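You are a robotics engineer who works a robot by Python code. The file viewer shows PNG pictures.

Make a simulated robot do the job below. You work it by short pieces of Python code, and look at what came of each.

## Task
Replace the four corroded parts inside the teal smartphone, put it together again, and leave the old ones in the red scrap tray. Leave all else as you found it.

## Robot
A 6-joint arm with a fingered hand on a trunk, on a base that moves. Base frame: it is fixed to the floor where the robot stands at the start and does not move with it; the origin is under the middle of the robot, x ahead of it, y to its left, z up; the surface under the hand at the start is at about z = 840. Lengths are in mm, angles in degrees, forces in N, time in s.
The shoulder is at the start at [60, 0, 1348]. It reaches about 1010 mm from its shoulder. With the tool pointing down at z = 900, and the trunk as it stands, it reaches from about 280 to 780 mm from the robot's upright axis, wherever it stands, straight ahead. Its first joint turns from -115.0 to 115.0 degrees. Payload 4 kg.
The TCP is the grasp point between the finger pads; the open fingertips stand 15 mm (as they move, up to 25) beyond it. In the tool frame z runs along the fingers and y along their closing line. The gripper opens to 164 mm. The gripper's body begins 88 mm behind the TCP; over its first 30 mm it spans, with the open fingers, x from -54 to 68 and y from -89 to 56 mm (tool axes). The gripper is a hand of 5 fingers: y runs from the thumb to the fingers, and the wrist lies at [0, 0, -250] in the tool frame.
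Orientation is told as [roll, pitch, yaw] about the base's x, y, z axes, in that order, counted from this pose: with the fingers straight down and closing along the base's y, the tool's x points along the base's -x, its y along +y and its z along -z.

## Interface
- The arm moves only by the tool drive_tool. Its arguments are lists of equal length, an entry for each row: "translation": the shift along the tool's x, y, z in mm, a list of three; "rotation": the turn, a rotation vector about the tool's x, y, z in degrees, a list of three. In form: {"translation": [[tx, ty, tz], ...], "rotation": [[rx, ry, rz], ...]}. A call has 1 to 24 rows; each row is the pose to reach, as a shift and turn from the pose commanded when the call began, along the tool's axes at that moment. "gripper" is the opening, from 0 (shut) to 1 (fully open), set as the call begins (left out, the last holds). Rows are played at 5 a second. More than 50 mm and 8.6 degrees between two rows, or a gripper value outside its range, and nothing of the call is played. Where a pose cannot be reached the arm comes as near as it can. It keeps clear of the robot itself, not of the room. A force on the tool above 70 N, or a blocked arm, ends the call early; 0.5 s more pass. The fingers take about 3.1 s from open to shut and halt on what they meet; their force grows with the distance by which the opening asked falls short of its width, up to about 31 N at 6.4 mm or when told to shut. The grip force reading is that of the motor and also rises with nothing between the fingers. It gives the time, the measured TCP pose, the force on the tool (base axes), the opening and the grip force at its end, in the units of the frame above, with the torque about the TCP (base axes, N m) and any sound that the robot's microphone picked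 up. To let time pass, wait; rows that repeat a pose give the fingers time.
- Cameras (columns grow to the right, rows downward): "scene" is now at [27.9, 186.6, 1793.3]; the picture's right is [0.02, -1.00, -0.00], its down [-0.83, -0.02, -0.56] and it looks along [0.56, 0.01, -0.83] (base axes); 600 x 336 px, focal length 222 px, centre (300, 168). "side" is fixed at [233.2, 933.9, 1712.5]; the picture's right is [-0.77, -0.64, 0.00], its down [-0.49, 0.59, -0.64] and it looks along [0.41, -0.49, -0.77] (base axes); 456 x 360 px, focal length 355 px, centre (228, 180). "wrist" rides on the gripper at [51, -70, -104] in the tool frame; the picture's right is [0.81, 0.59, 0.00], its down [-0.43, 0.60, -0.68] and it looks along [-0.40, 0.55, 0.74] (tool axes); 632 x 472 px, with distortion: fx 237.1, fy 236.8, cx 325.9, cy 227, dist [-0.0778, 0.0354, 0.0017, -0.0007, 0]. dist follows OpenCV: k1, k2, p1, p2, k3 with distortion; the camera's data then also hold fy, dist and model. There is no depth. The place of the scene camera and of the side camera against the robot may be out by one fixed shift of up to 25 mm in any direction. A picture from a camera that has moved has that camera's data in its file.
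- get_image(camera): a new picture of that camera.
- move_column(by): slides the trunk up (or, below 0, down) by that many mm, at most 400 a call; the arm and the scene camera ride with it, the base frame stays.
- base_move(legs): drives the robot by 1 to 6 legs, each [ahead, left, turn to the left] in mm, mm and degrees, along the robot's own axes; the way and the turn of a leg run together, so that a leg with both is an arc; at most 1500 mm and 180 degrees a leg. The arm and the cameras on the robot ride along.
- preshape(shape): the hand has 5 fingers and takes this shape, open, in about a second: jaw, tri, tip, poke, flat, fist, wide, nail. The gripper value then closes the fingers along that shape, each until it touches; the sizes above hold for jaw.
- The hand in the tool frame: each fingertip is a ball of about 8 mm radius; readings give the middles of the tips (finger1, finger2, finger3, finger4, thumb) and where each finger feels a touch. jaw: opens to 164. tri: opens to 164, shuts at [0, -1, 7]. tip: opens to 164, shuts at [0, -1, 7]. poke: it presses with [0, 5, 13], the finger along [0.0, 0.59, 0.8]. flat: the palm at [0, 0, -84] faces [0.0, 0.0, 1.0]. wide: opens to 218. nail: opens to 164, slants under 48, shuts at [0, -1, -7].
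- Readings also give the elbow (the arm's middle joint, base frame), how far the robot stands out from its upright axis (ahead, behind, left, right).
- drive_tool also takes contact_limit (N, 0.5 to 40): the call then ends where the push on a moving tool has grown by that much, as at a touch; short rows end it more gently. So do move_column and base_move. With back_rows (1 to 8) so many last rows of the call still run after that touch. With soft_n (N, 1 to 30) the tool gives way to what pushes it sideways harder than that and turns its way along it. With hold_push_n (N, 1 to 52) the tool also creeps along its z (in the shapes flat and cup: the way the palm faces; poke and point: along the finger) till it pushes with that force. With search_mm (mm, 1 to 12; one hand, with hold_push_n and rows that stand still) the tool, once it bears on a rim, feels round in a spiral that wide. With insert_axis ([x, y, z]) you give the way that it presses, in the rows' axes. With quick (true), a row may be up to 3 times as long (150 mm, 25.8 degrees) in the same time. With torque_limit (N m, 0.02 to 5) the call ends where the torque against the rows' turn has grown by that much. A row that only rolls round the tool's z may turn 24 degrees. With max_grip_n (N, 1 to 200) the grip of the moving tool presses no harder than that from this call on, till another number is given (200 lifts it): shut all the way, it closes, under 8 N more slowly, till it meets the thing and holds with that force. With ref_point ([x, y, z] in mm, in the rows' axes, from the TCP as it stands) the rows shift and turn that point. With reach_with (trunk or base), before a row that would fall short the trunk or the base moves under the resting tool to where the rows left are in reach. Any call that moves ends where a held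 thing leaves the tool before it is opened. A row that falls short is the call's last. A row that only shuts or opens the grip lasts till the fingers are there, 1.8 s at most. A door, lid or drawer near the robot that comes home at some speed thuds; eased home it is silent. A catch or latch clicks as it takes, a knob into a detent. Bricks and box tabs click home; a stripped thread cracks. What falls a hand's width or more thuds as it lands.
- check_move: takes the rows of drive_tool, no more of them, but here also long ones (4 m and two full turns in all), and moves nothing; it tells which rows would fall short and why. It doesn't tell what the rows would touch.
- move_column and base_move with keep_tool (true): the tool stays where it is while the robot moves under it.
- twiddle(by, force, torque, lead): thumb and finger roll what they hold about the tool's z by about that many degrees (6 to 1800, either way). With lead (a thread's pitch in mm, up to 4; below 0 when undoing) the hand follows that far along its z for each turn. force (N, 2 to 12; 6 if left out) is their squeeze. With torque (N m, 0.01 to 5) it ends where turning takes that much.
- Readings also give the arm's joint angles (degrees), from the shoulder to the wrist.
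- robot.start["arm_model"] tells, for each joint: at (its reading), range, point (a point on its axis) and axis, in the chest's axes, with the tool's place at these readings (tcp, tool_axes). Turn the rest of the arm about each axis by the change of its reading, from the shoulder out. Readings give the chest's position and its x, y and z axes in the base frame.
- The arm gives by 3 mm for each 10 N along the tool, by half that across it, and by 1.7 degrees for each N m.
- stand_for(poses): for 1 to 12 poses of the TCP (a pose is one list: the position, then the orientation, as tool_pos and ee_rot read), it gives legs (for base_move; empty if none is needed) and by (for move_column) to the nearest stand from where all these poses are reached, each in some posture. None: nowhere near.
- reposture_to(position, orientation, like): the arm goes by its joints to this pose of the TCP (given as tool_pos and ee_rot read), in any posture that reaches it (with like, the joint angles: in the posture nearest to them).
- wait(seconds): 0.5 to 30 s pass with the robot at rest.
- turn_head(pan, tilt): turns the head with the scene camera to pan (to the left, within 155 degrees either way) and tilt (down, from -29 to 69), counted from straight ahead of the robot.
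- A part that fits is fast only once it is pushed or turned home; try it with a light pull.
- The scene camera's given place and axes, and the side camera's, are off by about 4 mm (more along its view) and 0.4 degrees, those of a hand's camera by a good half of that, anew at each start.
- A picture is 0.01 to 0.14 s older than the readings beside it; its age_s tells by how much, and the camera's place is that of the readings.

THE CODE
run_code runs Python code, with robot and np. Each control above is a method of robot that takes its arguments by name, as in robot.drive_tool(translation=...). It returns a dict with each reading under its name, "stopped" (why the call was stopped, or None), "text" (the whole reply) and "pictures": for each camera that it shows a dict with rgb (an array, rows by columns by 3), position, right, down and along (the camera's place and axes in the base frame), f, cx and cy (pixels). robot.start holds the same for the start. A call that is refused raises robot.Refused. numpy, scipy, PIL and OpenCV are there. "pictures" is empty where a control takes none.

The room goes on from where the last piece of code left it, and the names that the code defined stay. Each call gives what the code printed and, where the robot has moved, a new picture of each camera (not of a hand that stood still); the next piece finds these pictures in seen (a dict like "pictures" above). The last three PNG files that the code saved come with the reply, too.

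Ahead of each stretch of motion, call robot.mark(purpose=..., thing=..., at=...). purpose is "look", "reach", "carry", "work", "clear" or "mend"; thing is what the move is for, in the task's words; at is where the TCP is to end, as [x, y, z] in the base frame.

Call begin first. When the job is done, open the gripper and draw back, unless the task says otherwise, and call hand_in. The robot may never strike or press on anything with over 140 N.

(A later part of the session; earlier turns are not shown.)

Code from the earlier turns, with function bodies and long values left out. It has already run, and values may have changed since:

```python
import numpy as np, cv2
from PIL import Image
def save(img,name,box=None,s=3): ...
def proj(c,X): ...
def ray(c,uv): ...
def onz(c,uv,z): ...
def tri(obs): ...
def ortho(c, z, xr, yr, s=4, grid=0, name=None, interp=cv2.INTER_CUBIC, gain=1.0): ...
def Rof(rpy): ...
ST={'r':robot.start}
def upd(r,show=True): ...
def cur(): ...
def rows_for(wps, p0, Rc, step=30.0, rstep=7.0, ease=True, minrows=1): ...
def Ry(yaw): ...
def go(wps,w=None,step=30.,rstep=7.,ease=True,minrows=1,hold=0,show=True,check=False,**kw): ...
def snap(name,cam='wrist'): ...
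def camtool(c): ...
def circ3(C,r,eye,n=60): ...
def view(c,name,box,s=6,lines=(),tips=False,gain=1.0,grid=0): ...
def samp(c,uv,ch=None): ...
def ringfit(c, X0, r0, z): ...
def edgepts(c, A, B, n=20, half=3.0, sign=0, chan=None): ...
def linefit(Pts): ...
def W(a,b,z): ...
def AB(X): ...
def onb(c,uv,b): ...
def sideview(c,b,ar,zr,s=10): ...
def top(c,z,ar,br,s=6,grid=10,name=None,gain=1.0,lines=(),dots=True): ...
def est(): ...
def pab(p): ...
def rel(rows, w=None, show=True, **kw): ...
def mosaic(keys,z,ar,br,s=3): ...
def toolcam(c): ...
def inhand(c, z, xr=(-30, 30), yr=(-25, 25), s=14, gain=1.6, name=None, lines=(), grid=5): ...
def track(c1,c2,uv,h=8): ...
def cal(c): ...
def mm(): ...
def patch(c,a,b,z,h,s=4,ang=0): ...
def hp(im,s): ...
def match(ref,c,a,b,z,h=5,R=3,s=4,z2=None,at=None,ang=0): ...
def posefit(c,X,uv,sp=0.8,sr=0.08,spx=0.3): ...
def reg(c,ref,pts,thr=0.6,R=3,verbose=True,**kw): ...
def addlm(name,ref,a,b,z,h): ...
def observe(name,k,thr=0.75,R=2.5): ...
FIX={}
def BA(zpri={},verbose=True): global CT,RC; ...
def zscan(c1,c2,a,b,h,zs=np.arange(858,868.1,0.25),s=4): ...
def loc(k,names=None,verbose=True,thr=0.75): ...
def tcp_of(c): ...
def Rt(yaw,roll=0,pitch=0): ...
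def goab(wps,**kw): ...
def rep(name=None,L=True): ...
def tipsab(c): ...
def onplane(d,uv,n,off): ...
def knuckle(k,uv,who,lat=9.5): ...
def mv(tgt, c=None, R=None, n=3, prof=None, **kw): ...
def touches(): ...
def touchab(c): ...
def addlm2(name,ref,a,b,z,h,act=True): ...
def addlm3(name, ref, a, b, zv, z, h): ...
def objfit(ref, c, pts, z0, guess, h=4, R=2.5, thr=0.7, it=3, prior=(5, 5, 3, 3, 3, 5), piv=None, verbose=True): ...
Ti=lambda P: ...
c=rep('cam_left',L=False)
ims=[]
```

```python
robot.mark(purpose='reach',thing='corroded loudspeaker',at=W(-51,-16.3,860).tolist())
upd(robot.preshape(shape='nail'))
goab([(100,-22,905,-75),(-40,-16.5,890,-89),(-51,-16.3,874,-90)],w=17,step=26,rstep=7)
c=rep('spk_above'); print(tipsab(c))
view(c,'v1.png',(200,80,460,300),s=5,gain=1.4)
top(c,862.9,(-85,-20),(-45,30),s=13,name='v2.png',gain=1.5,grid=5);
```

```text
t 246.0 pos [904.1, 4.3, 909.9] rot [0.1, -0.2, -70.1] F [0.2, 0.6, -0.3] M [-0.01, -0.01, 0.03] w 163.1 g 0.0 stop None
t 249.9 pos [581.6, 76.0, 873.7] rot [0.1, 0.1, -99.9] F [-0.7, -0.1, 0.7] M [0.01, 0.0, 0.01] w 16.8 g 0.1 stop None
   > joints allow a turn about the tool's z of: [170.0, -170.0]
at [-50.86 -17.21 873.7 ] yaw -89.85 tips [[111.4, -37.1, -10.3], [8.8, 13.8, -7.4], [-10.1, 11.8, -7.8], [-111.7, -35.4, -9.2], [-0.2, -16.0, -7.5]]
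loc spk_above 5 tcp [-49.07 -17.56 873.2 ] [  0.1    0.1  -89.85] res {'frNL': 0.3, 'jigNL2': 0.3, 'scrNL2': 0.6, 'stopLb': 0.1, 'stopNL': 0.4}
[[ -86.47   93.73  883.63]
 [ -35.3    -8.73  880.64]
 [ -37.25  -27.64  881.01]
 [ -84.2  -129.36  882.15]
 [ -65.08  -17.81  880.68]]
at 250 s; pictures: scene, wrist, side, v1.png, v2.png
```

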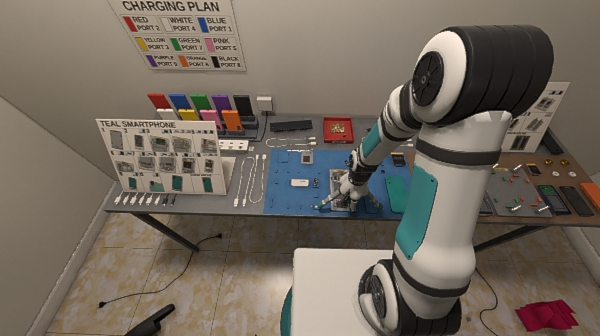

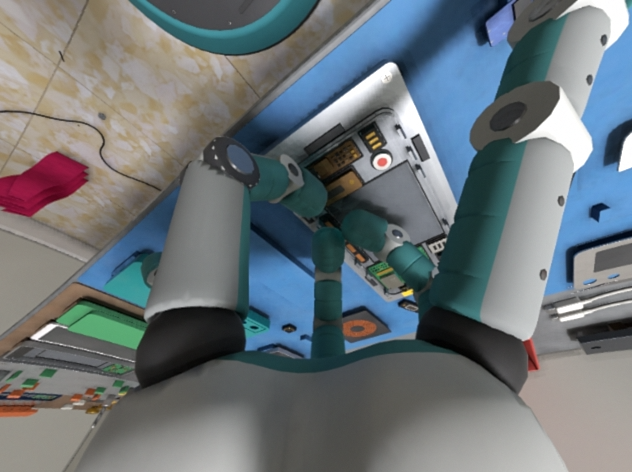

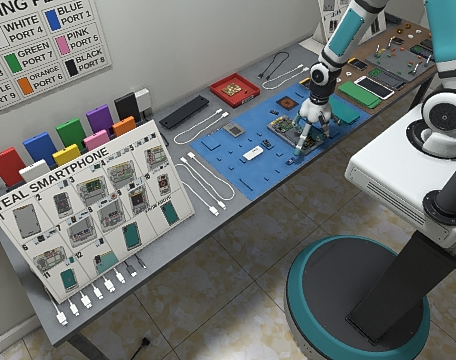

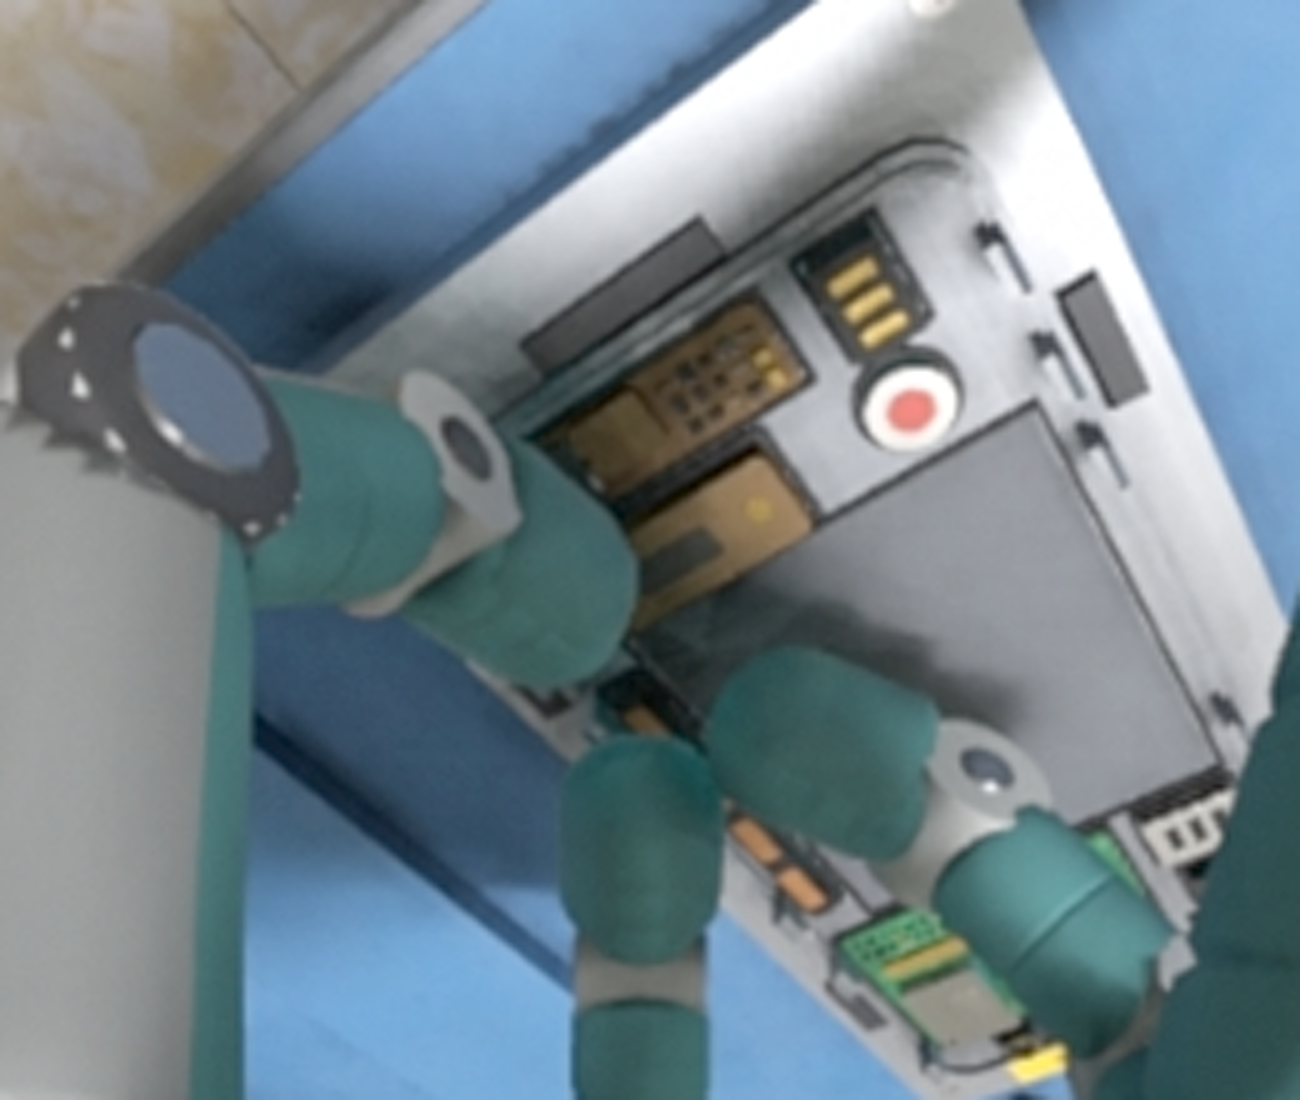

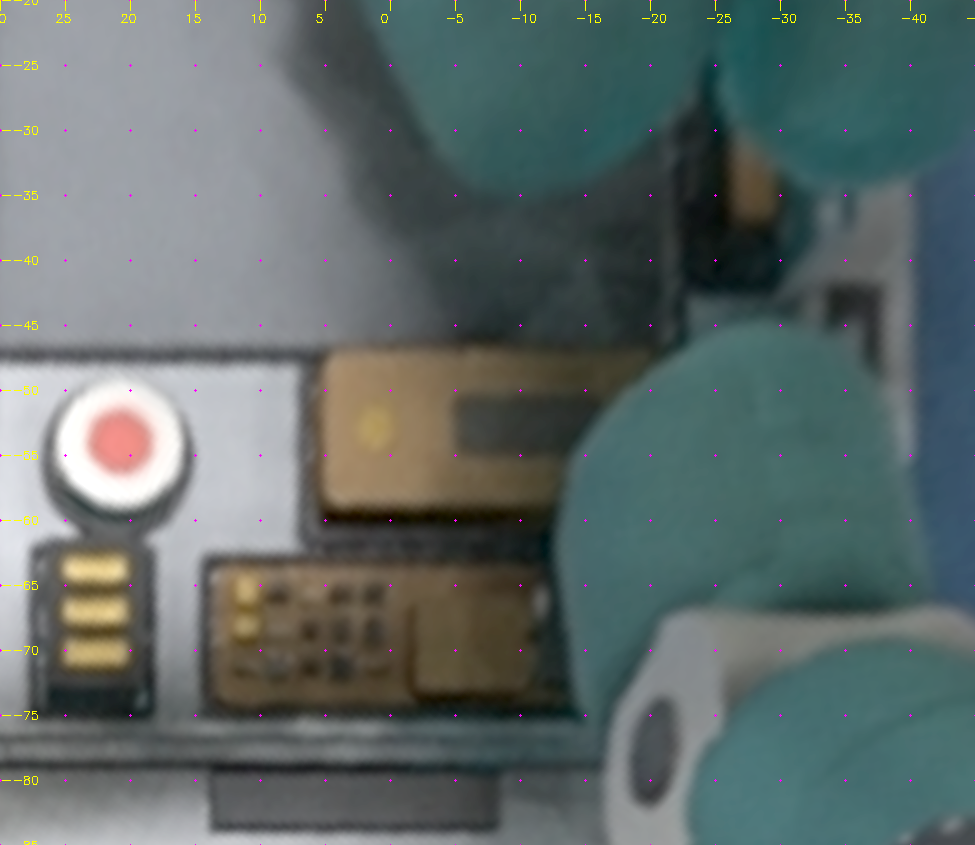

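```python
addlm3('jack','spk_above',-67,22.7,862.9,861.3,5); addlm3('coin2','spk_above',-54,20.8,862.9,860.7,5); addlm3('stopNR','spk_above',-82.5,-7.5,862.9,856.3,3); addlm3('pkNL','spk_above',-47,33.5,862.9,858,3.5)
mv((-51.3,-16.3,865),c,prof=[(0.5,0.2),(0.9,0.5),(1,0.8),(1,1)])
c=rep('spk_above2'); print(tipsab(c))
```

```text
cmd d [-2.23  1.26 -8.2 ]
t 251.2 pos [579.9, 76.0, 866.4] rot [0.0, 0.0, -99.8] F [1.1, -1.1, -0.9] M [0.0, 0.0, 0.02] w 16.8 g 0.0 stop None
   > joints allow a turn about the tool's z of: [170.0, -170.0]
at [-52.53 -17.51 866.4 ] yaw -89.75 tips [[110.8, -36.0, -9.6], [8.8, 13.8, -7.4], [-10.1, 11.8, -7.8], [-110.3, -35.5, -8.2], [-0.2, -16.0, -7.5]]
loc spk_above2 9 tcp [-51.9  -16.52 865.87] [  0.     0.   -89.77] res {'coin2': 0.0, 'frNL': 0.4, 'jack': 0.1, 'jigNL2': 0.1, 'pkNL': 0.0, 'scrNL2': 0.2, 'stopLb': 0.1, 'stopNL': 0.2, 'stopNR': 0.3}
[[ -88.35   94.14  875.48]
 [ -38.14   -7.66  873.27]
 [ -40.06  -26.57  873.67]
 [ -86.96 -126.96  874.06]
 [ -67.9   -16.78  873.37]]
at 251 s; pictures: scene, wrist, side
```

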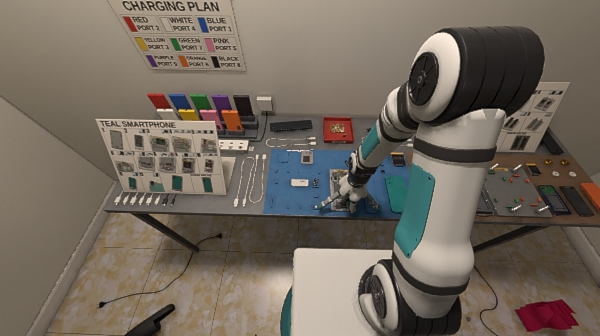

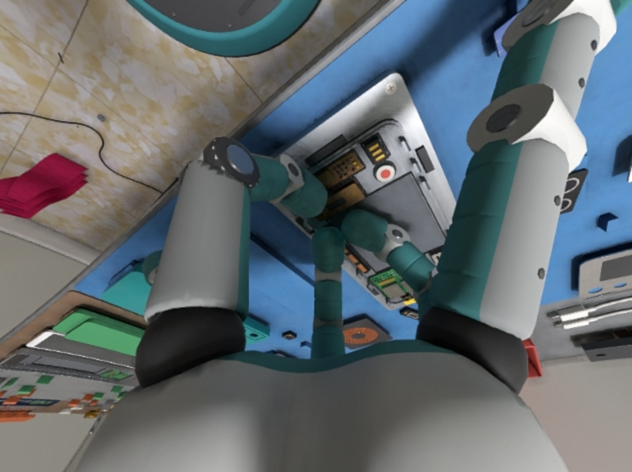

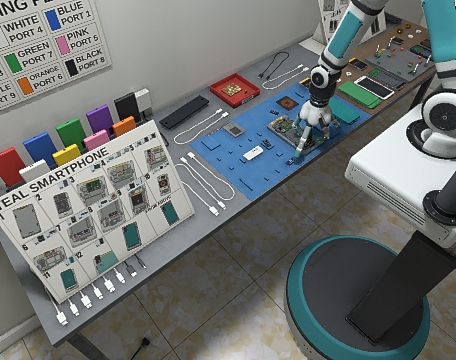

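```python
rel([(0.5,0.3,-1.5),(0.8,0.5,-3),(0.8,0.5,-4.2),(0.8,0.5,-5),(0.8,0.5,-5.8),(0.8,0.5,-6.6),(0.8,0.5,-7.4),(0.8,0.5,-8.2)],contact_limit=5)
c=rep('spk_touch'); touchab(c); print(tipsab(c))
view(c,'v1.png',(240,130,420,280),s=7,gain=1.6);
```

```text
t 253.6 pos [579.9, 77.9, 860.0] rot [0.1, 0.0, -99.8] F [1.2, 1.1, 1.5] M [0.0, 0.0, 0.01] w 17.5 g 0.1 stop stopped in row 8: the force on the tool changed by as much as was asked; the commanded pose now lies on the row's line, as far along as the tool got
   > touch: [-, -, [-18.2, 19.4, -3.1], -, [4.2, -13.0, 0.0]]
   > joints allow a turn about the tool's z of: [170.0, -170.0]
   > stopped in row 8: the force on the tool changed by as much as was asked; the commanded pose now lies on the row's line, as far along as the tool got
at [-52.86 -15.64 860.  ] yaw -89.75 tips [[110.8, -36.0, -9.6], [8.8, 13.8, -7.4], [-8.8, 11.9, -6.9], [-110.3, -35.5, -8.2], [-0.1, -16.5, -8.1]]
loc spk_touch 8 tcp [-51.83 -14.71 860.66] [  0.1    0.01 -89.76] res {'coin2': 0.1, 'frNL': 0.0, 'jack': 0.2, 'jigNL2': 0.1, 'pkNL': 0.2, 'scrNL2': 0.1, 'stopLb': 0.1, 'stopNL': 0.2}
  touch f3 [-32.35 -32.82 863.8 ] off [-9.4  7.5  3.8]
  touch th [-64.84 -10.56 860.64] off [4.3 3.5 8.1]
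[[ -88.31   95.94  870.21]
 [ -38.08   -5.85  868.09]
 [ -39.9   -23.46  867.58]
 [ -86.87 -125.16  868.79]
 [ -68.34  -14.88  868.73]]
at 254 s; pictures: scene, wrist, side, v1.png
```

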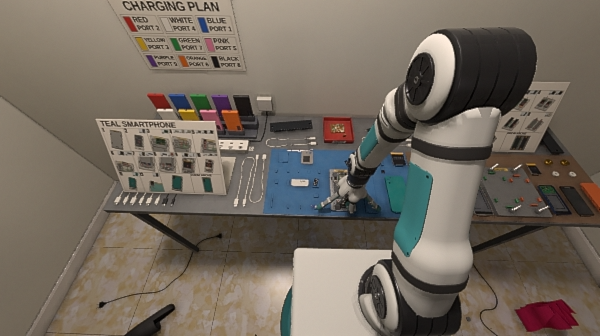

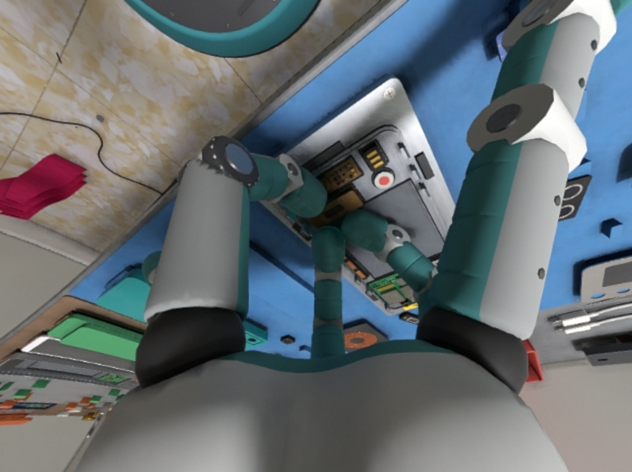

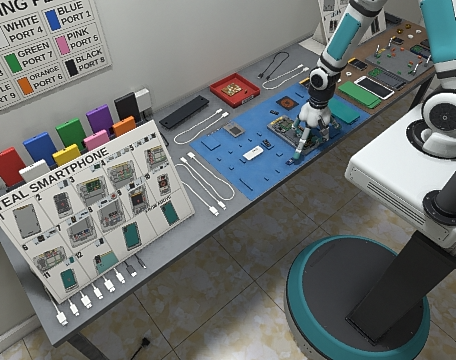

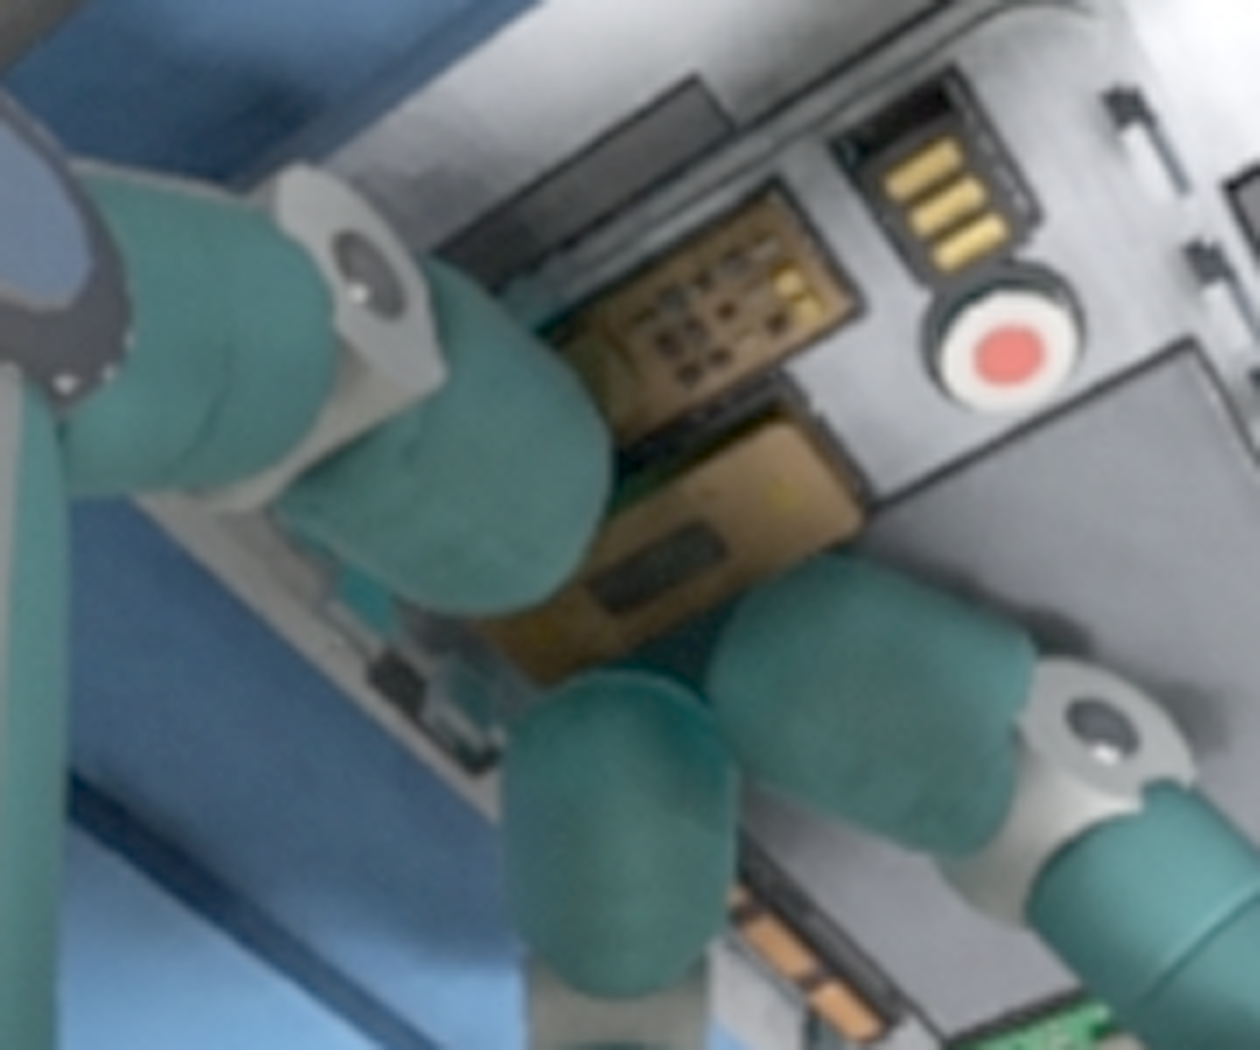

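```python
rel([(0.2,-0.4,-0.3),(0.4,-1,-0.8),(0.6,-1.5,-1.4),(0.6,-1.8,-2),(0.6,-1.8,-2.4),(0.6,-1.8,-2.4)],w=0,max_grip_n=3)
c=rep('spk_grip0'); touchab(c); print(tipsab(c))
rel([(0,0,-0.3),(0,0,-0.6),(0,0,-0.6),(0,0,-0.6)],w=0,max_grip_n=17)
c=rep('spk_grip'); touchab(c); print(tipsab(c))
view(c,'v1.png',(240,130,420,280),s=7,gain=1.6);
```

```text
t 255.5 pos [581.8, 75.9, 860.8] rot [0.0, 0.0, -99.8] F [-0.2, 4.0, 8.9] M [-0.09, -0.03, -0.03] w 9.8 g 3.0 stop None
   > touch: [-, [6.6, 5.9, -1.4], [-10.6, 11.8, -2.0], -, [-0.9, -8.8, -1.2]]
   > joints allow a turn about the tool's z of: [170.0, -170.0]
at [-50.64 -17.27 860.8 ] yaw -89.75 tips [[105.1, -33.2, -3.1], [7.8, 11.4, -7.1], [-7.2, 11.4, -6.5], [-106.5, -33.7, -5.7], [0.2, -13.0, -7.9]]
loc spk_grip0 9 tcp [-50.51 -16.18 860.05] [  0.01   0.   -89.77] res {'coin2': 0.1, 'frNL': 0.1, 'jack': 0.2, 'jigNL2': 0.2, 'pkNL': 0.0, 'scrNL2': 0.6, 'stopLb': 0.1, 'stopNL': 0.3, 'stopNR': 0.3}
  touch f2 [-44.64  -9.56 861.45] off [-1.2 -5.5  5.7]
  touch f3 [-38.67 -26.73 862.05] off [-3.4  0.4  4.5]
  touch th [-59.31 -17.12 861.25] off [-1.1  4.2  6.7]
[[ -84.14   88.78  863.15]
 [ -39.15   -8.34  867.15]
 [ -39.08  -23.34  866.55]
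 [ -83.78 -122.82  865.74]
 [ -63.51  -16.04  867.95]]
t 256.8 pos [581.8, 75.8, 860.8] rot [0.1, 0.0, -99.8] F [1.3, 3.6, 7.6] M [-0.05, -0.02, 0.0] w 9.3 g 17.3 stop None
   > mean force: [1.03, 3.55, 7.76]
   > touch: [-, [6.8, 6.1, -0.4], [-8.7, 8.0, -0.7], -, [-0.6, -7.3, -1.2]]
   > joints allow a turn about the tool's z of: [170.0, -170.0]
at [-50.63 -17.37 860.8 ] yaw -89.75 tips [[96.1, -30.4, 2.8], [6.4, 10.5, -6.5], [-6.2, 11.4, -6.9], [-99.4, -32.9, -0.1], [0.2, -13.0, -7.9]]
loc spk_grip 9 tcp [-50.48 -16.32 860.12] [  0.11   0.   -89.76] res {'coin2': 0.2, 'frNL': 0.2, 'jack': 0.2, 'jigNL2': 0.3, 'pkNL': 0.1, 'scrNL2': 0.6, 'stopLb': 0.1, 'stopNL': 0.3, 'stopNR': 0.3}
  touch f2 [-44.41  -9.5  860.53] off [ 0.4 -4.4  6.1]
  touch f3 [-42.44 -24.99 860.83] off [-2.5 -3.4  6.2]
  touch th [-57.78 -16.95 861.3 ] off [-0.8  5.7  6.7]
[[ -81.28   79.65  857.26]
 [ -40.02   -9.88  866.64]
 [ -39.06  -22.47  867.04]
 [ -82.96 -115.86  860.15]
 [ -63.49  -16.18  867.99]]
at 257 s; pictures: scene, wrist, side, v1.png
```

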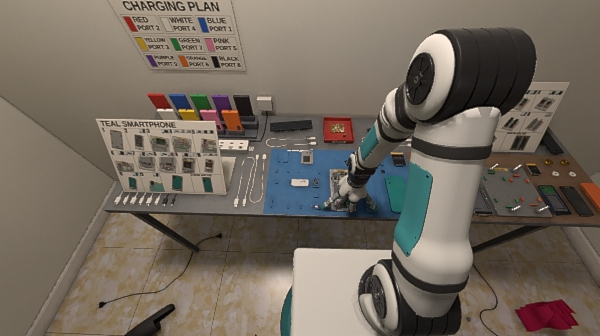

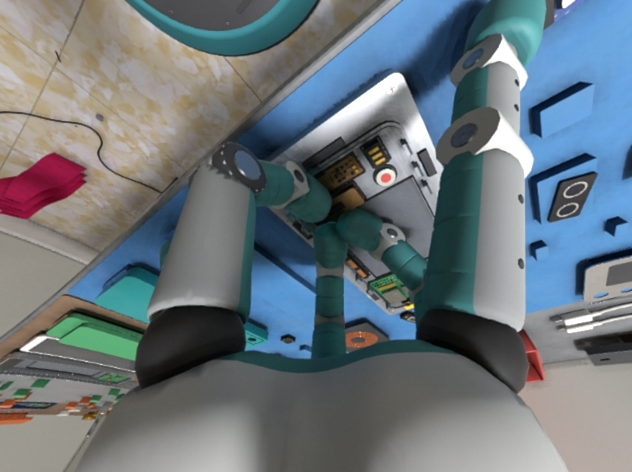

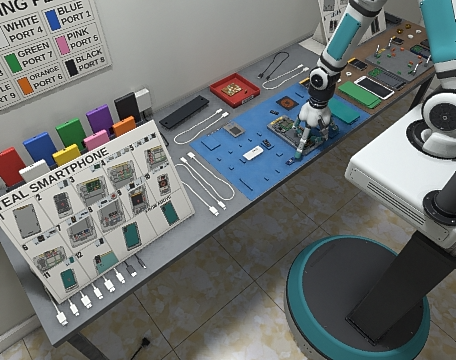

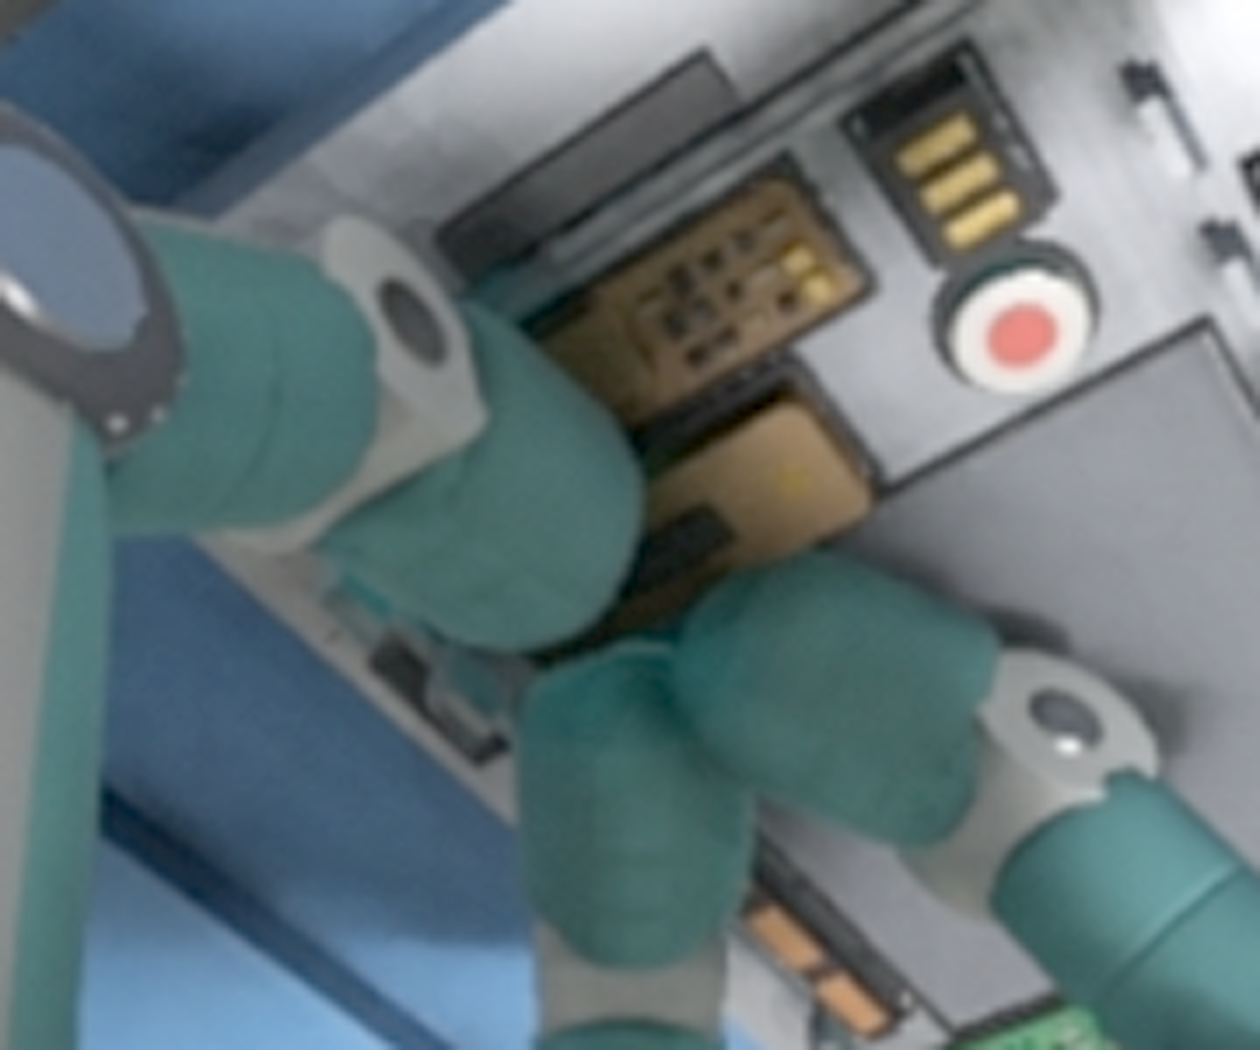

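```python
robot.mark(purpose='work',thing='pull the corroded loudspeaker out',at=W(-50.5,-16,868).tolist())
rel([(0,min(0.6,0.25*i),1.1*i) for i in range(1,11)],contact_limit=28)
c=rep('spk_pull'); touchab(c); print(tipsab(c))
view(c,'v1.png',(240,130,420,280),s=7,gain=1.6);
```

```text
t 259.2 pos [580.4, 77.4, 868.8] rot [0.1, 0.0, -99.8] F [0.0, 0.1, 0.1] M [0.04, -0.02, -0.01] w 8.2 g 17.2 stop None
   > touch: [-, [5.8, 5.5, 0.3], [-6.2, 5.9, 0.3], -, [-1.0, -8.1, 0.0]]
   > joints allow a turn about the tool's z of: [170.0, -170.0]
   > heard: pop
at [-52.28 -16.04 868.8 ] yaw -89.75 tips [[96.1, -30.4, 2.8], [8.1, 11.4, -5.5], [-6.9, 11.2, -6.7], [-89.4, -29.0, 4.8], [-0.4, -13.3, -7.2]]
loc spk_pull 9 tcp [-51.36 -16.43 868.71] [  0.1    0.   -89.76] res {'coin2': 0.1, 'frNL': 0.2, 'jack': 0.1, 'jigNL2': 0.2, 'pkNL': 0.1, 'scrNL2': 0.6, 'stopLb': 0.1, 'stopNL': 0.4, 'stopNR': 0.0}
  touch f2 [-45.88 -10.61 868.42] off [-2.3 -5.9  5.8]
  touch f3 [-45.43 -22.61 868.42] off [ 0.7 -5.3  7. ]
  touch th [-59.45 -17.47 868.69] off [-0.6  5.2  7.2]
[[ -82.16   79.54  865.86]
 [ -40.     -8.28  874.23]
 [ -40.14  -23.29  875.43]
 [ -79.97 -105.95  863.86]
 [ -64.67  -16.89  875.89]]
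at 259 s; pictures: scene, wrist, side, v1.png
```

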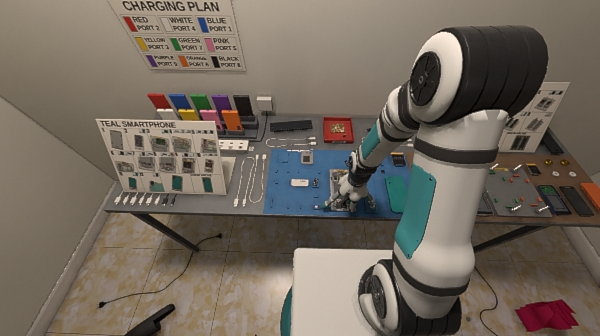

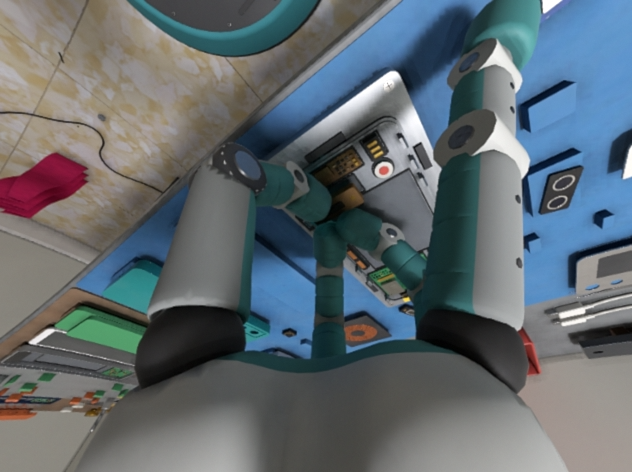

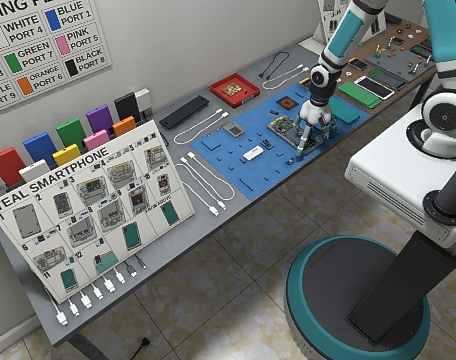

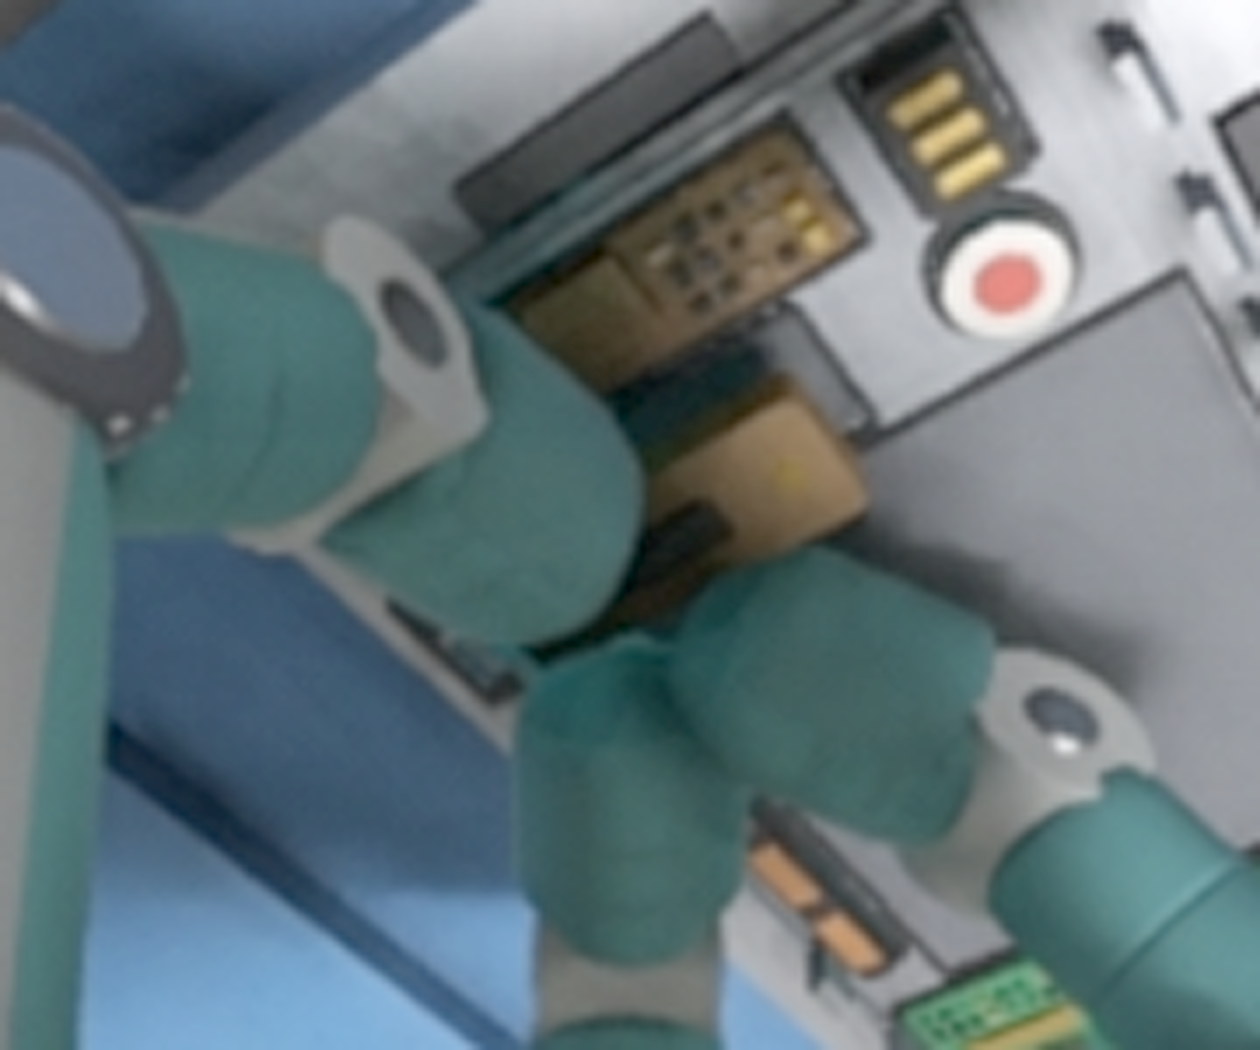

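```python
robot.mark(purpose='carry',thing='corroded loudspeaker to the red scrap tray',at=W(298,-6,851).tolist())
goab([(-50,-16.4,882,-90),(-25,-16,899,-91),(275,-7,902,-113),(298,-6,888,-115),(298,-6,863,-115)],step=27,rstep=7,max_grip_n=6)
c=rep('spk_overtray',L=False); touchab(c)
if ST['r']['stopped'] is None:
    rel([(0,0,-4),(0,0,-8),(0,0,-10.5),(0,0,-12),(0,0,-13.5),(0,0,-15),(0,0,-16.5)],contact_limit=6)
    c=rep('spk_intray',L=False); touchab(c)
view(c,'v1.png',(0,0,632,472),s=2,gain=1.2);
```

```text
t 263.5 pos [926.8, 24.0, 863.0] rot [0.1, 0.3, -125.2] F [-0.1, -0.7, 0.0] M [0.0, 0.0, 0.0] w 9.5 g 5.9 stop None
   > touch: [-, [8.6, 4.8, 1.0], [-8.9, 4.0, 1.7], -, [1.8, -7.7, 0.8]]
   > joints allow a turn about the tool's z of: [140.0, -200.0]
at [298.12  -8.17 863.  ] yaw -115.15 tips [[96.1, -30.4, 2.8], [8.0, 11.1, -7.1], [-7.8, 11.5, -6.0], [-89.7, -28.8, 5.7], [-0.3, -13.1, -8.1]]
  touch f2 [306.12  -2.42 862.05] off [ 0.6 -6.3  8.1]
  touch f3 [297.96 -17.92 861.26] off [-1.1 -7.5  7.7]
  touch th [291.92  -3.27 862.2 ] off [2.1 5.4 8.9]
t 265.4 pos [928.7, 25.2, 852.0] rot [-0.2, -0.3, -125.3] F [0.2, 0.7, 2.5] M [-0.07, 0.13, 0.0] w 9.3 g 6.0 stop stopped in row 7: the force on the tool changed by as much as was asked; the commanded pose now lies on the row's line, as far along as the tool got
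   > touch: [-, [7.8, 4.2, 0.1], [-9.1, 3.6, 0.8], [-91.2, -30.0, 11.1], [3.1, -8.7, -0.4]]
   > joints allow a turn about the tool's z of: [140.0, -200.0]
   > stopped in row 7: the force on the tool changed by as much as was asked; the commanded pose now lies on the row's line, as far along as the tool got
at [299.78  -6.66 852.  ] yaw -115.25 tips [[96.1, -30.4, 2.8], [8.0, 11.1, -7.1], [-7.8, 11.5, -6.0], [-91.7, -30.0, 5.0], [-0.3, -13.1, -8.1]]
  touch f2 [306.91  -1.4  851.84] off [-0.2 -6.9  7.2]
  touch f3 [299.15 -16.43 851.24] off [-1.3 -7.9  6.8]
  touch f4 [233.69 -76.38 841.48] off [0.5 0.  6.1]
  touch th [293.24  -0.14 852.41] off [3.4 4.4 7.7]
at 265 s; pictures: scene, wrist, side, v1.png
```

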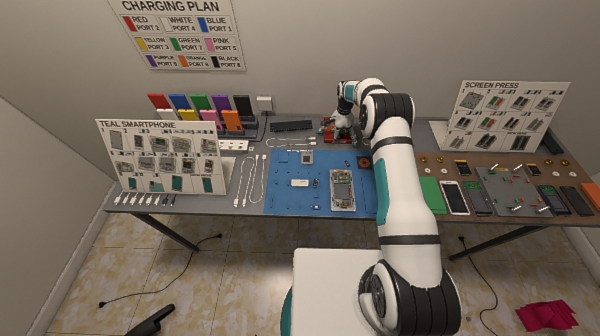

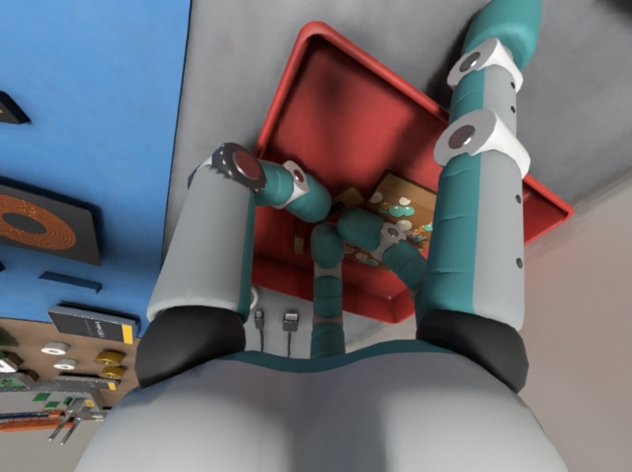

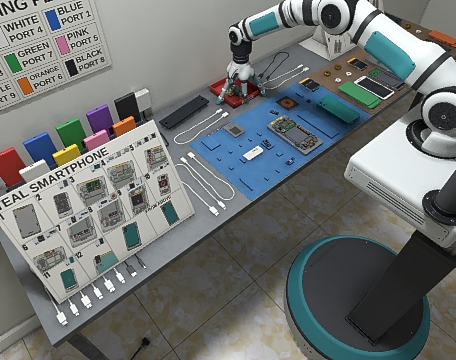

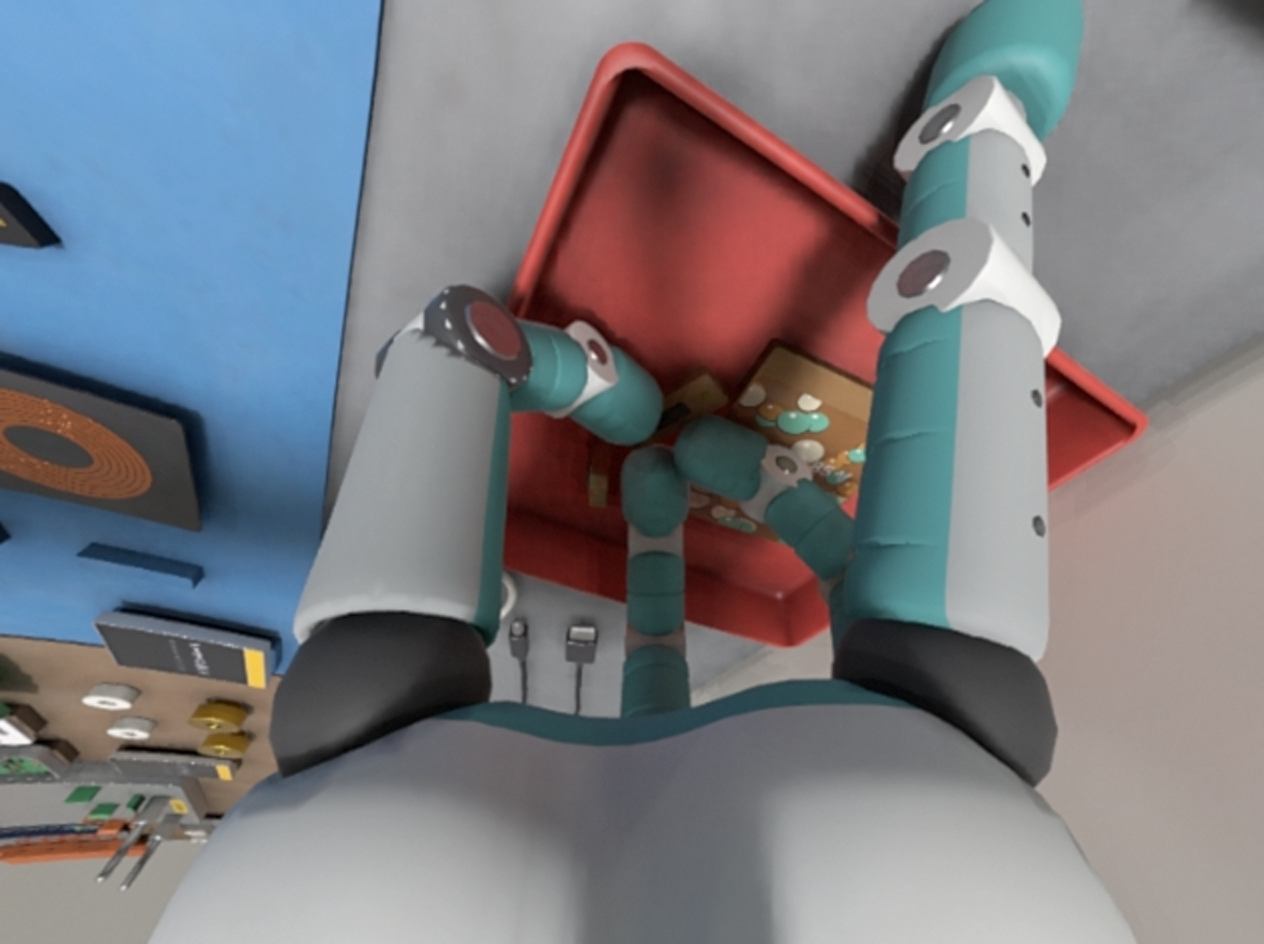

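```python
robot.mark(purpose='clear',thing='corroded loudspeaker in the tray',at=W(290,-7,900).tolist())
rel([(0,0,0),(0,0,0.5),(0,0,3),(0,0,14),(-1,0,28),(-6,0,40),(-16,0,47)],w=18,max_grip_n=200)
c=rep('spk_left',L=False)
top(c,846,(245,405),(-80,75),s=5,gain=1.3,name='v1.png',grid=20)
robot.mark(purpose='reach',thing='corroded charging board',at=W(-67.8,-6.7,859.5).tolist())
goab([(100,-7,899,-102),(-55,-6.7,888,-91),(-67.8,-6.7,871,-90)],w=14,step=28,rstep=7)
c=rep('brd_above'); print(tipsab(c))
top(c,861.3,(-90,-35),(-40,30),s=14,name='v2.png',gain=1.5,grid=5);
```

```text
t 268.1 pos [911.9, 27.8, 897.4] rot [-0.1, -0.1, -125.2] F [-0.2, 0.5, 0.6] M [-0.02, 0.03, -0.03] w 18.4 g 0.1 stop None
   > joints allow a turn about the tool's z of: [140.0, -200.0]
at [282.78  -7.03 897.4 ] yaw -115.15 tips [[112.1, -35.4, -10.0], [9.7, 14.2, -7.0], [-9.2, 14.1, -6.8], [-112.2, -36.1, -10.0], [-0.1, -16.8, -6.6]]
t 272.1 pos [566.7, 90.7, 870.6] rot [-0.1, 0.0, -100.2] F [-0.1, -1.2, -0.2] M [0.01, 0.0, -0.01] w 13.9 g 0.1 stop None
   > joints allow a turn about the tool's z of: [170.0, -180.0]
at [-68.09  -5.34 870.6 ] yaw -90.15 tips [[113.1, -37.0, -10.9], [9.5, 12.3, -7.2], [-8.5, 11.8, -6.4], [-113.0, -35.5, -10.7], [-0.3, -14.8, -8.6]]
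loc brd_above 8 tcp [-67.21  -5.84 870.66] [ -0.1   -0.   -90.14] res {'coin2': 0.2, 'frNL': 0.2, 'jack': 0.2, 'jigNL2': 0.2, 'pkNL': 0.6, 'scrNL2': 0.4, 'stopLb': 0.1, 'stopNL': 0.4}
[[-103.92  107.35  881.62]
 [ -54.88    3.63  877.84]
 [ -55.42  -14.37  877.04]
 [-102.97 -118.75  881.43]
 [ -82.     -6.11  879.28]]
at 272 s; pictures: scene, wrist, side, v1.png, v2.png
```

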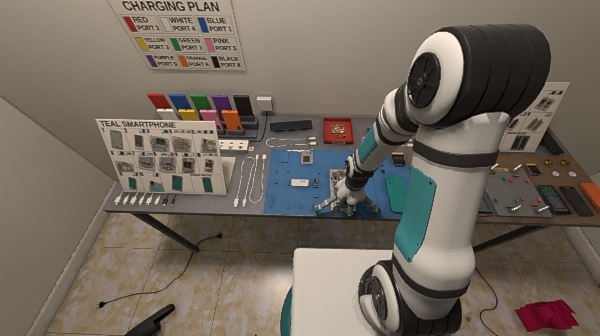

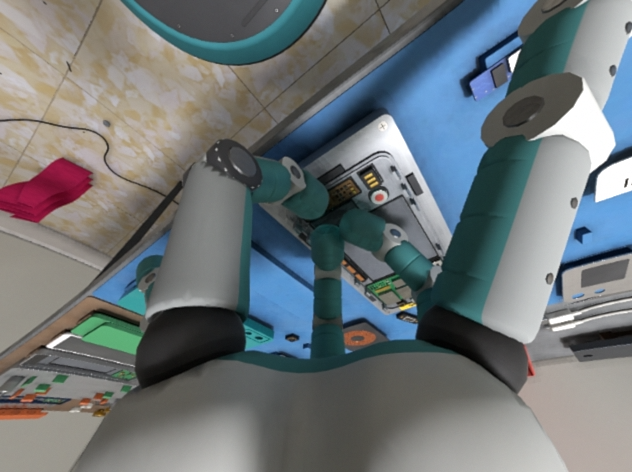

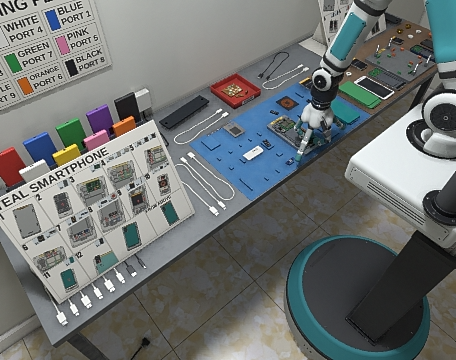

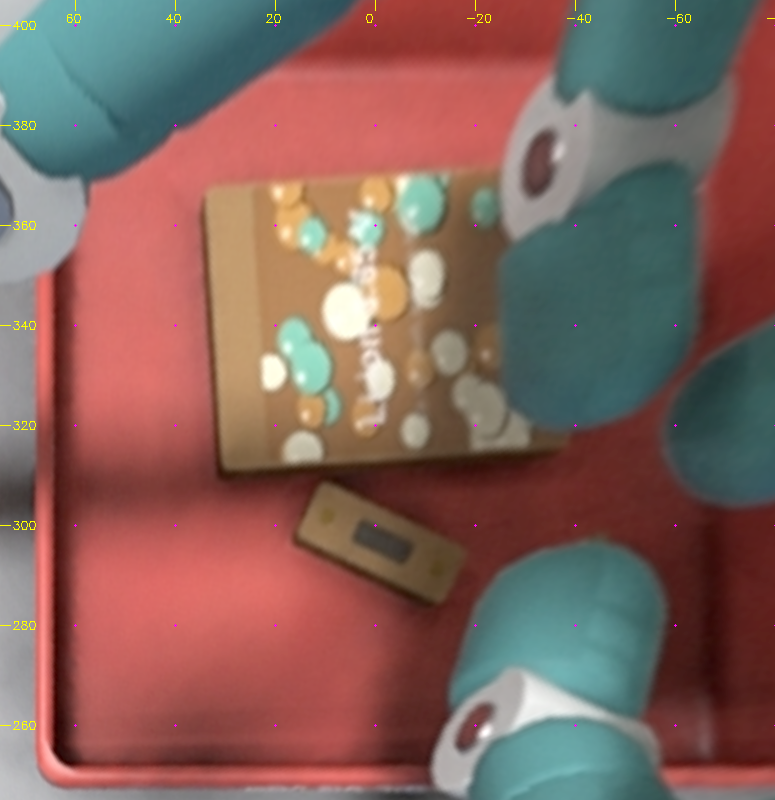

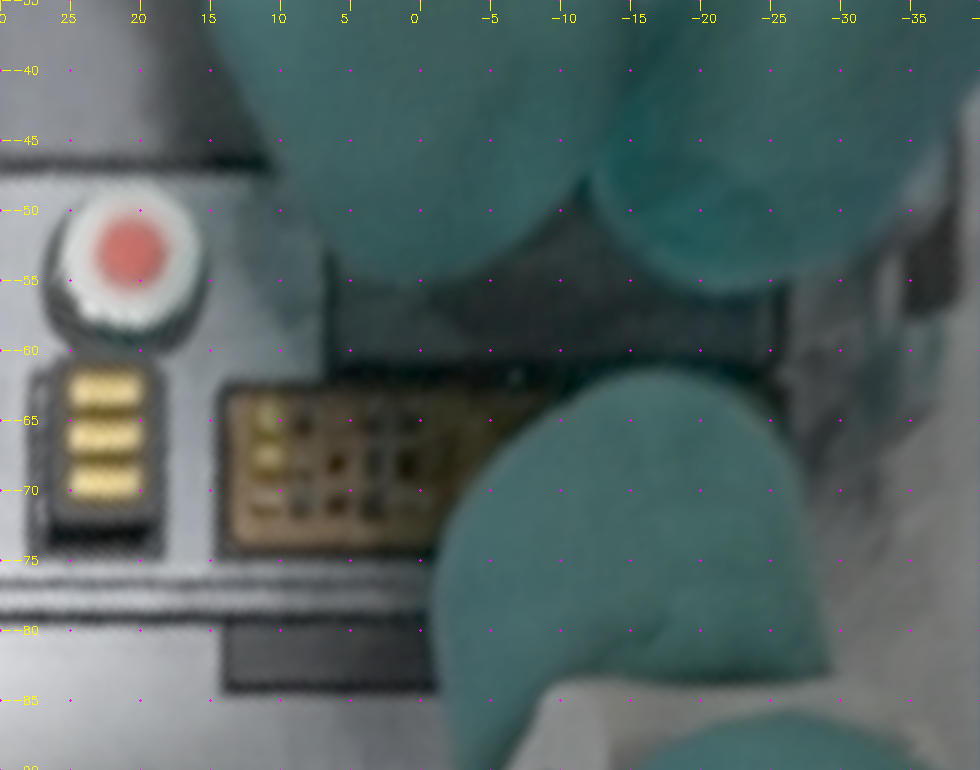

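```python
rel([(-0.3,-0.3,-3),(-0.5,-0.6,-6.5),(-0.5,-0.6,-8.8),(-0.5,-0.6,-10),(-0.5,-0.6,-10.8),(-0.5,-0.6,-11.6),(-0.5,-0.6,-12.4),(-0.5,-0.6,-13.2)],contact_limit=3)
c=rep('brd_touch'); touchab(c); print(tipsab(c))
view(c,'v1.png',(240,130,420,280),s=7,gain=1.6);
```

```text
t 274.2 pos [565.6, 88.5, 859.5] rot [-0.1, 0.0, -100.2] F [0.7, -0.2, 1.1] M [0.01, 0.0, 0.0] w 13.9 g 0.2 stop stopped in row 8: the force on the tool changed by as much as was asked; the commanded pose now lies on the row's line, as far along as the tool got
   > touch: [-, -, [-8.3, 5.1, -0.1], -, -]
   > joints allow a turn about the tool's z of: [170.0, -180.0]
   > stopped in row 8: the force on the tool changed by as much as was asked; the commanded pose now lies on the row's line, as far along as the tool got
at [-68.79  -7.69 859.5 ] yaw -90.15 tips [[113.1, -37.0, -10.9], [9.5, 12.3, -7.2], [-8.0, 11.9, -7.6], [-113.0, -35.5, -10.7], [-0.3, -14.8, -8.6]]
loc brd_touch 9 tcp [-67.71  -7.84 859.79] [ -0.09   0.01 -90.15] res {'coin2': 0.2, 'frNL': 0.2, 'jack': 0.3, 'jigNL2': 0.4, 'pkNL': 0.5, 'scrNL2': 0.4, 'scrNR': 0.4, 'stopLb': 0.2, 'stopNL': 0.4}
  touch f3 [-62.63 -16.16 859.88] off [-0.3 -6.8  7.5]
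[[-104.4   105.35  870.77]
 [ -55.37    1.62  866.97]
 [ -55.82  -15.87  867.37]
 [-103.48 -120.75  870.53]
 [ -82.49   -8.11  868.41]]
at 274 s; pictures: scene, wrist, side, v1.png
```

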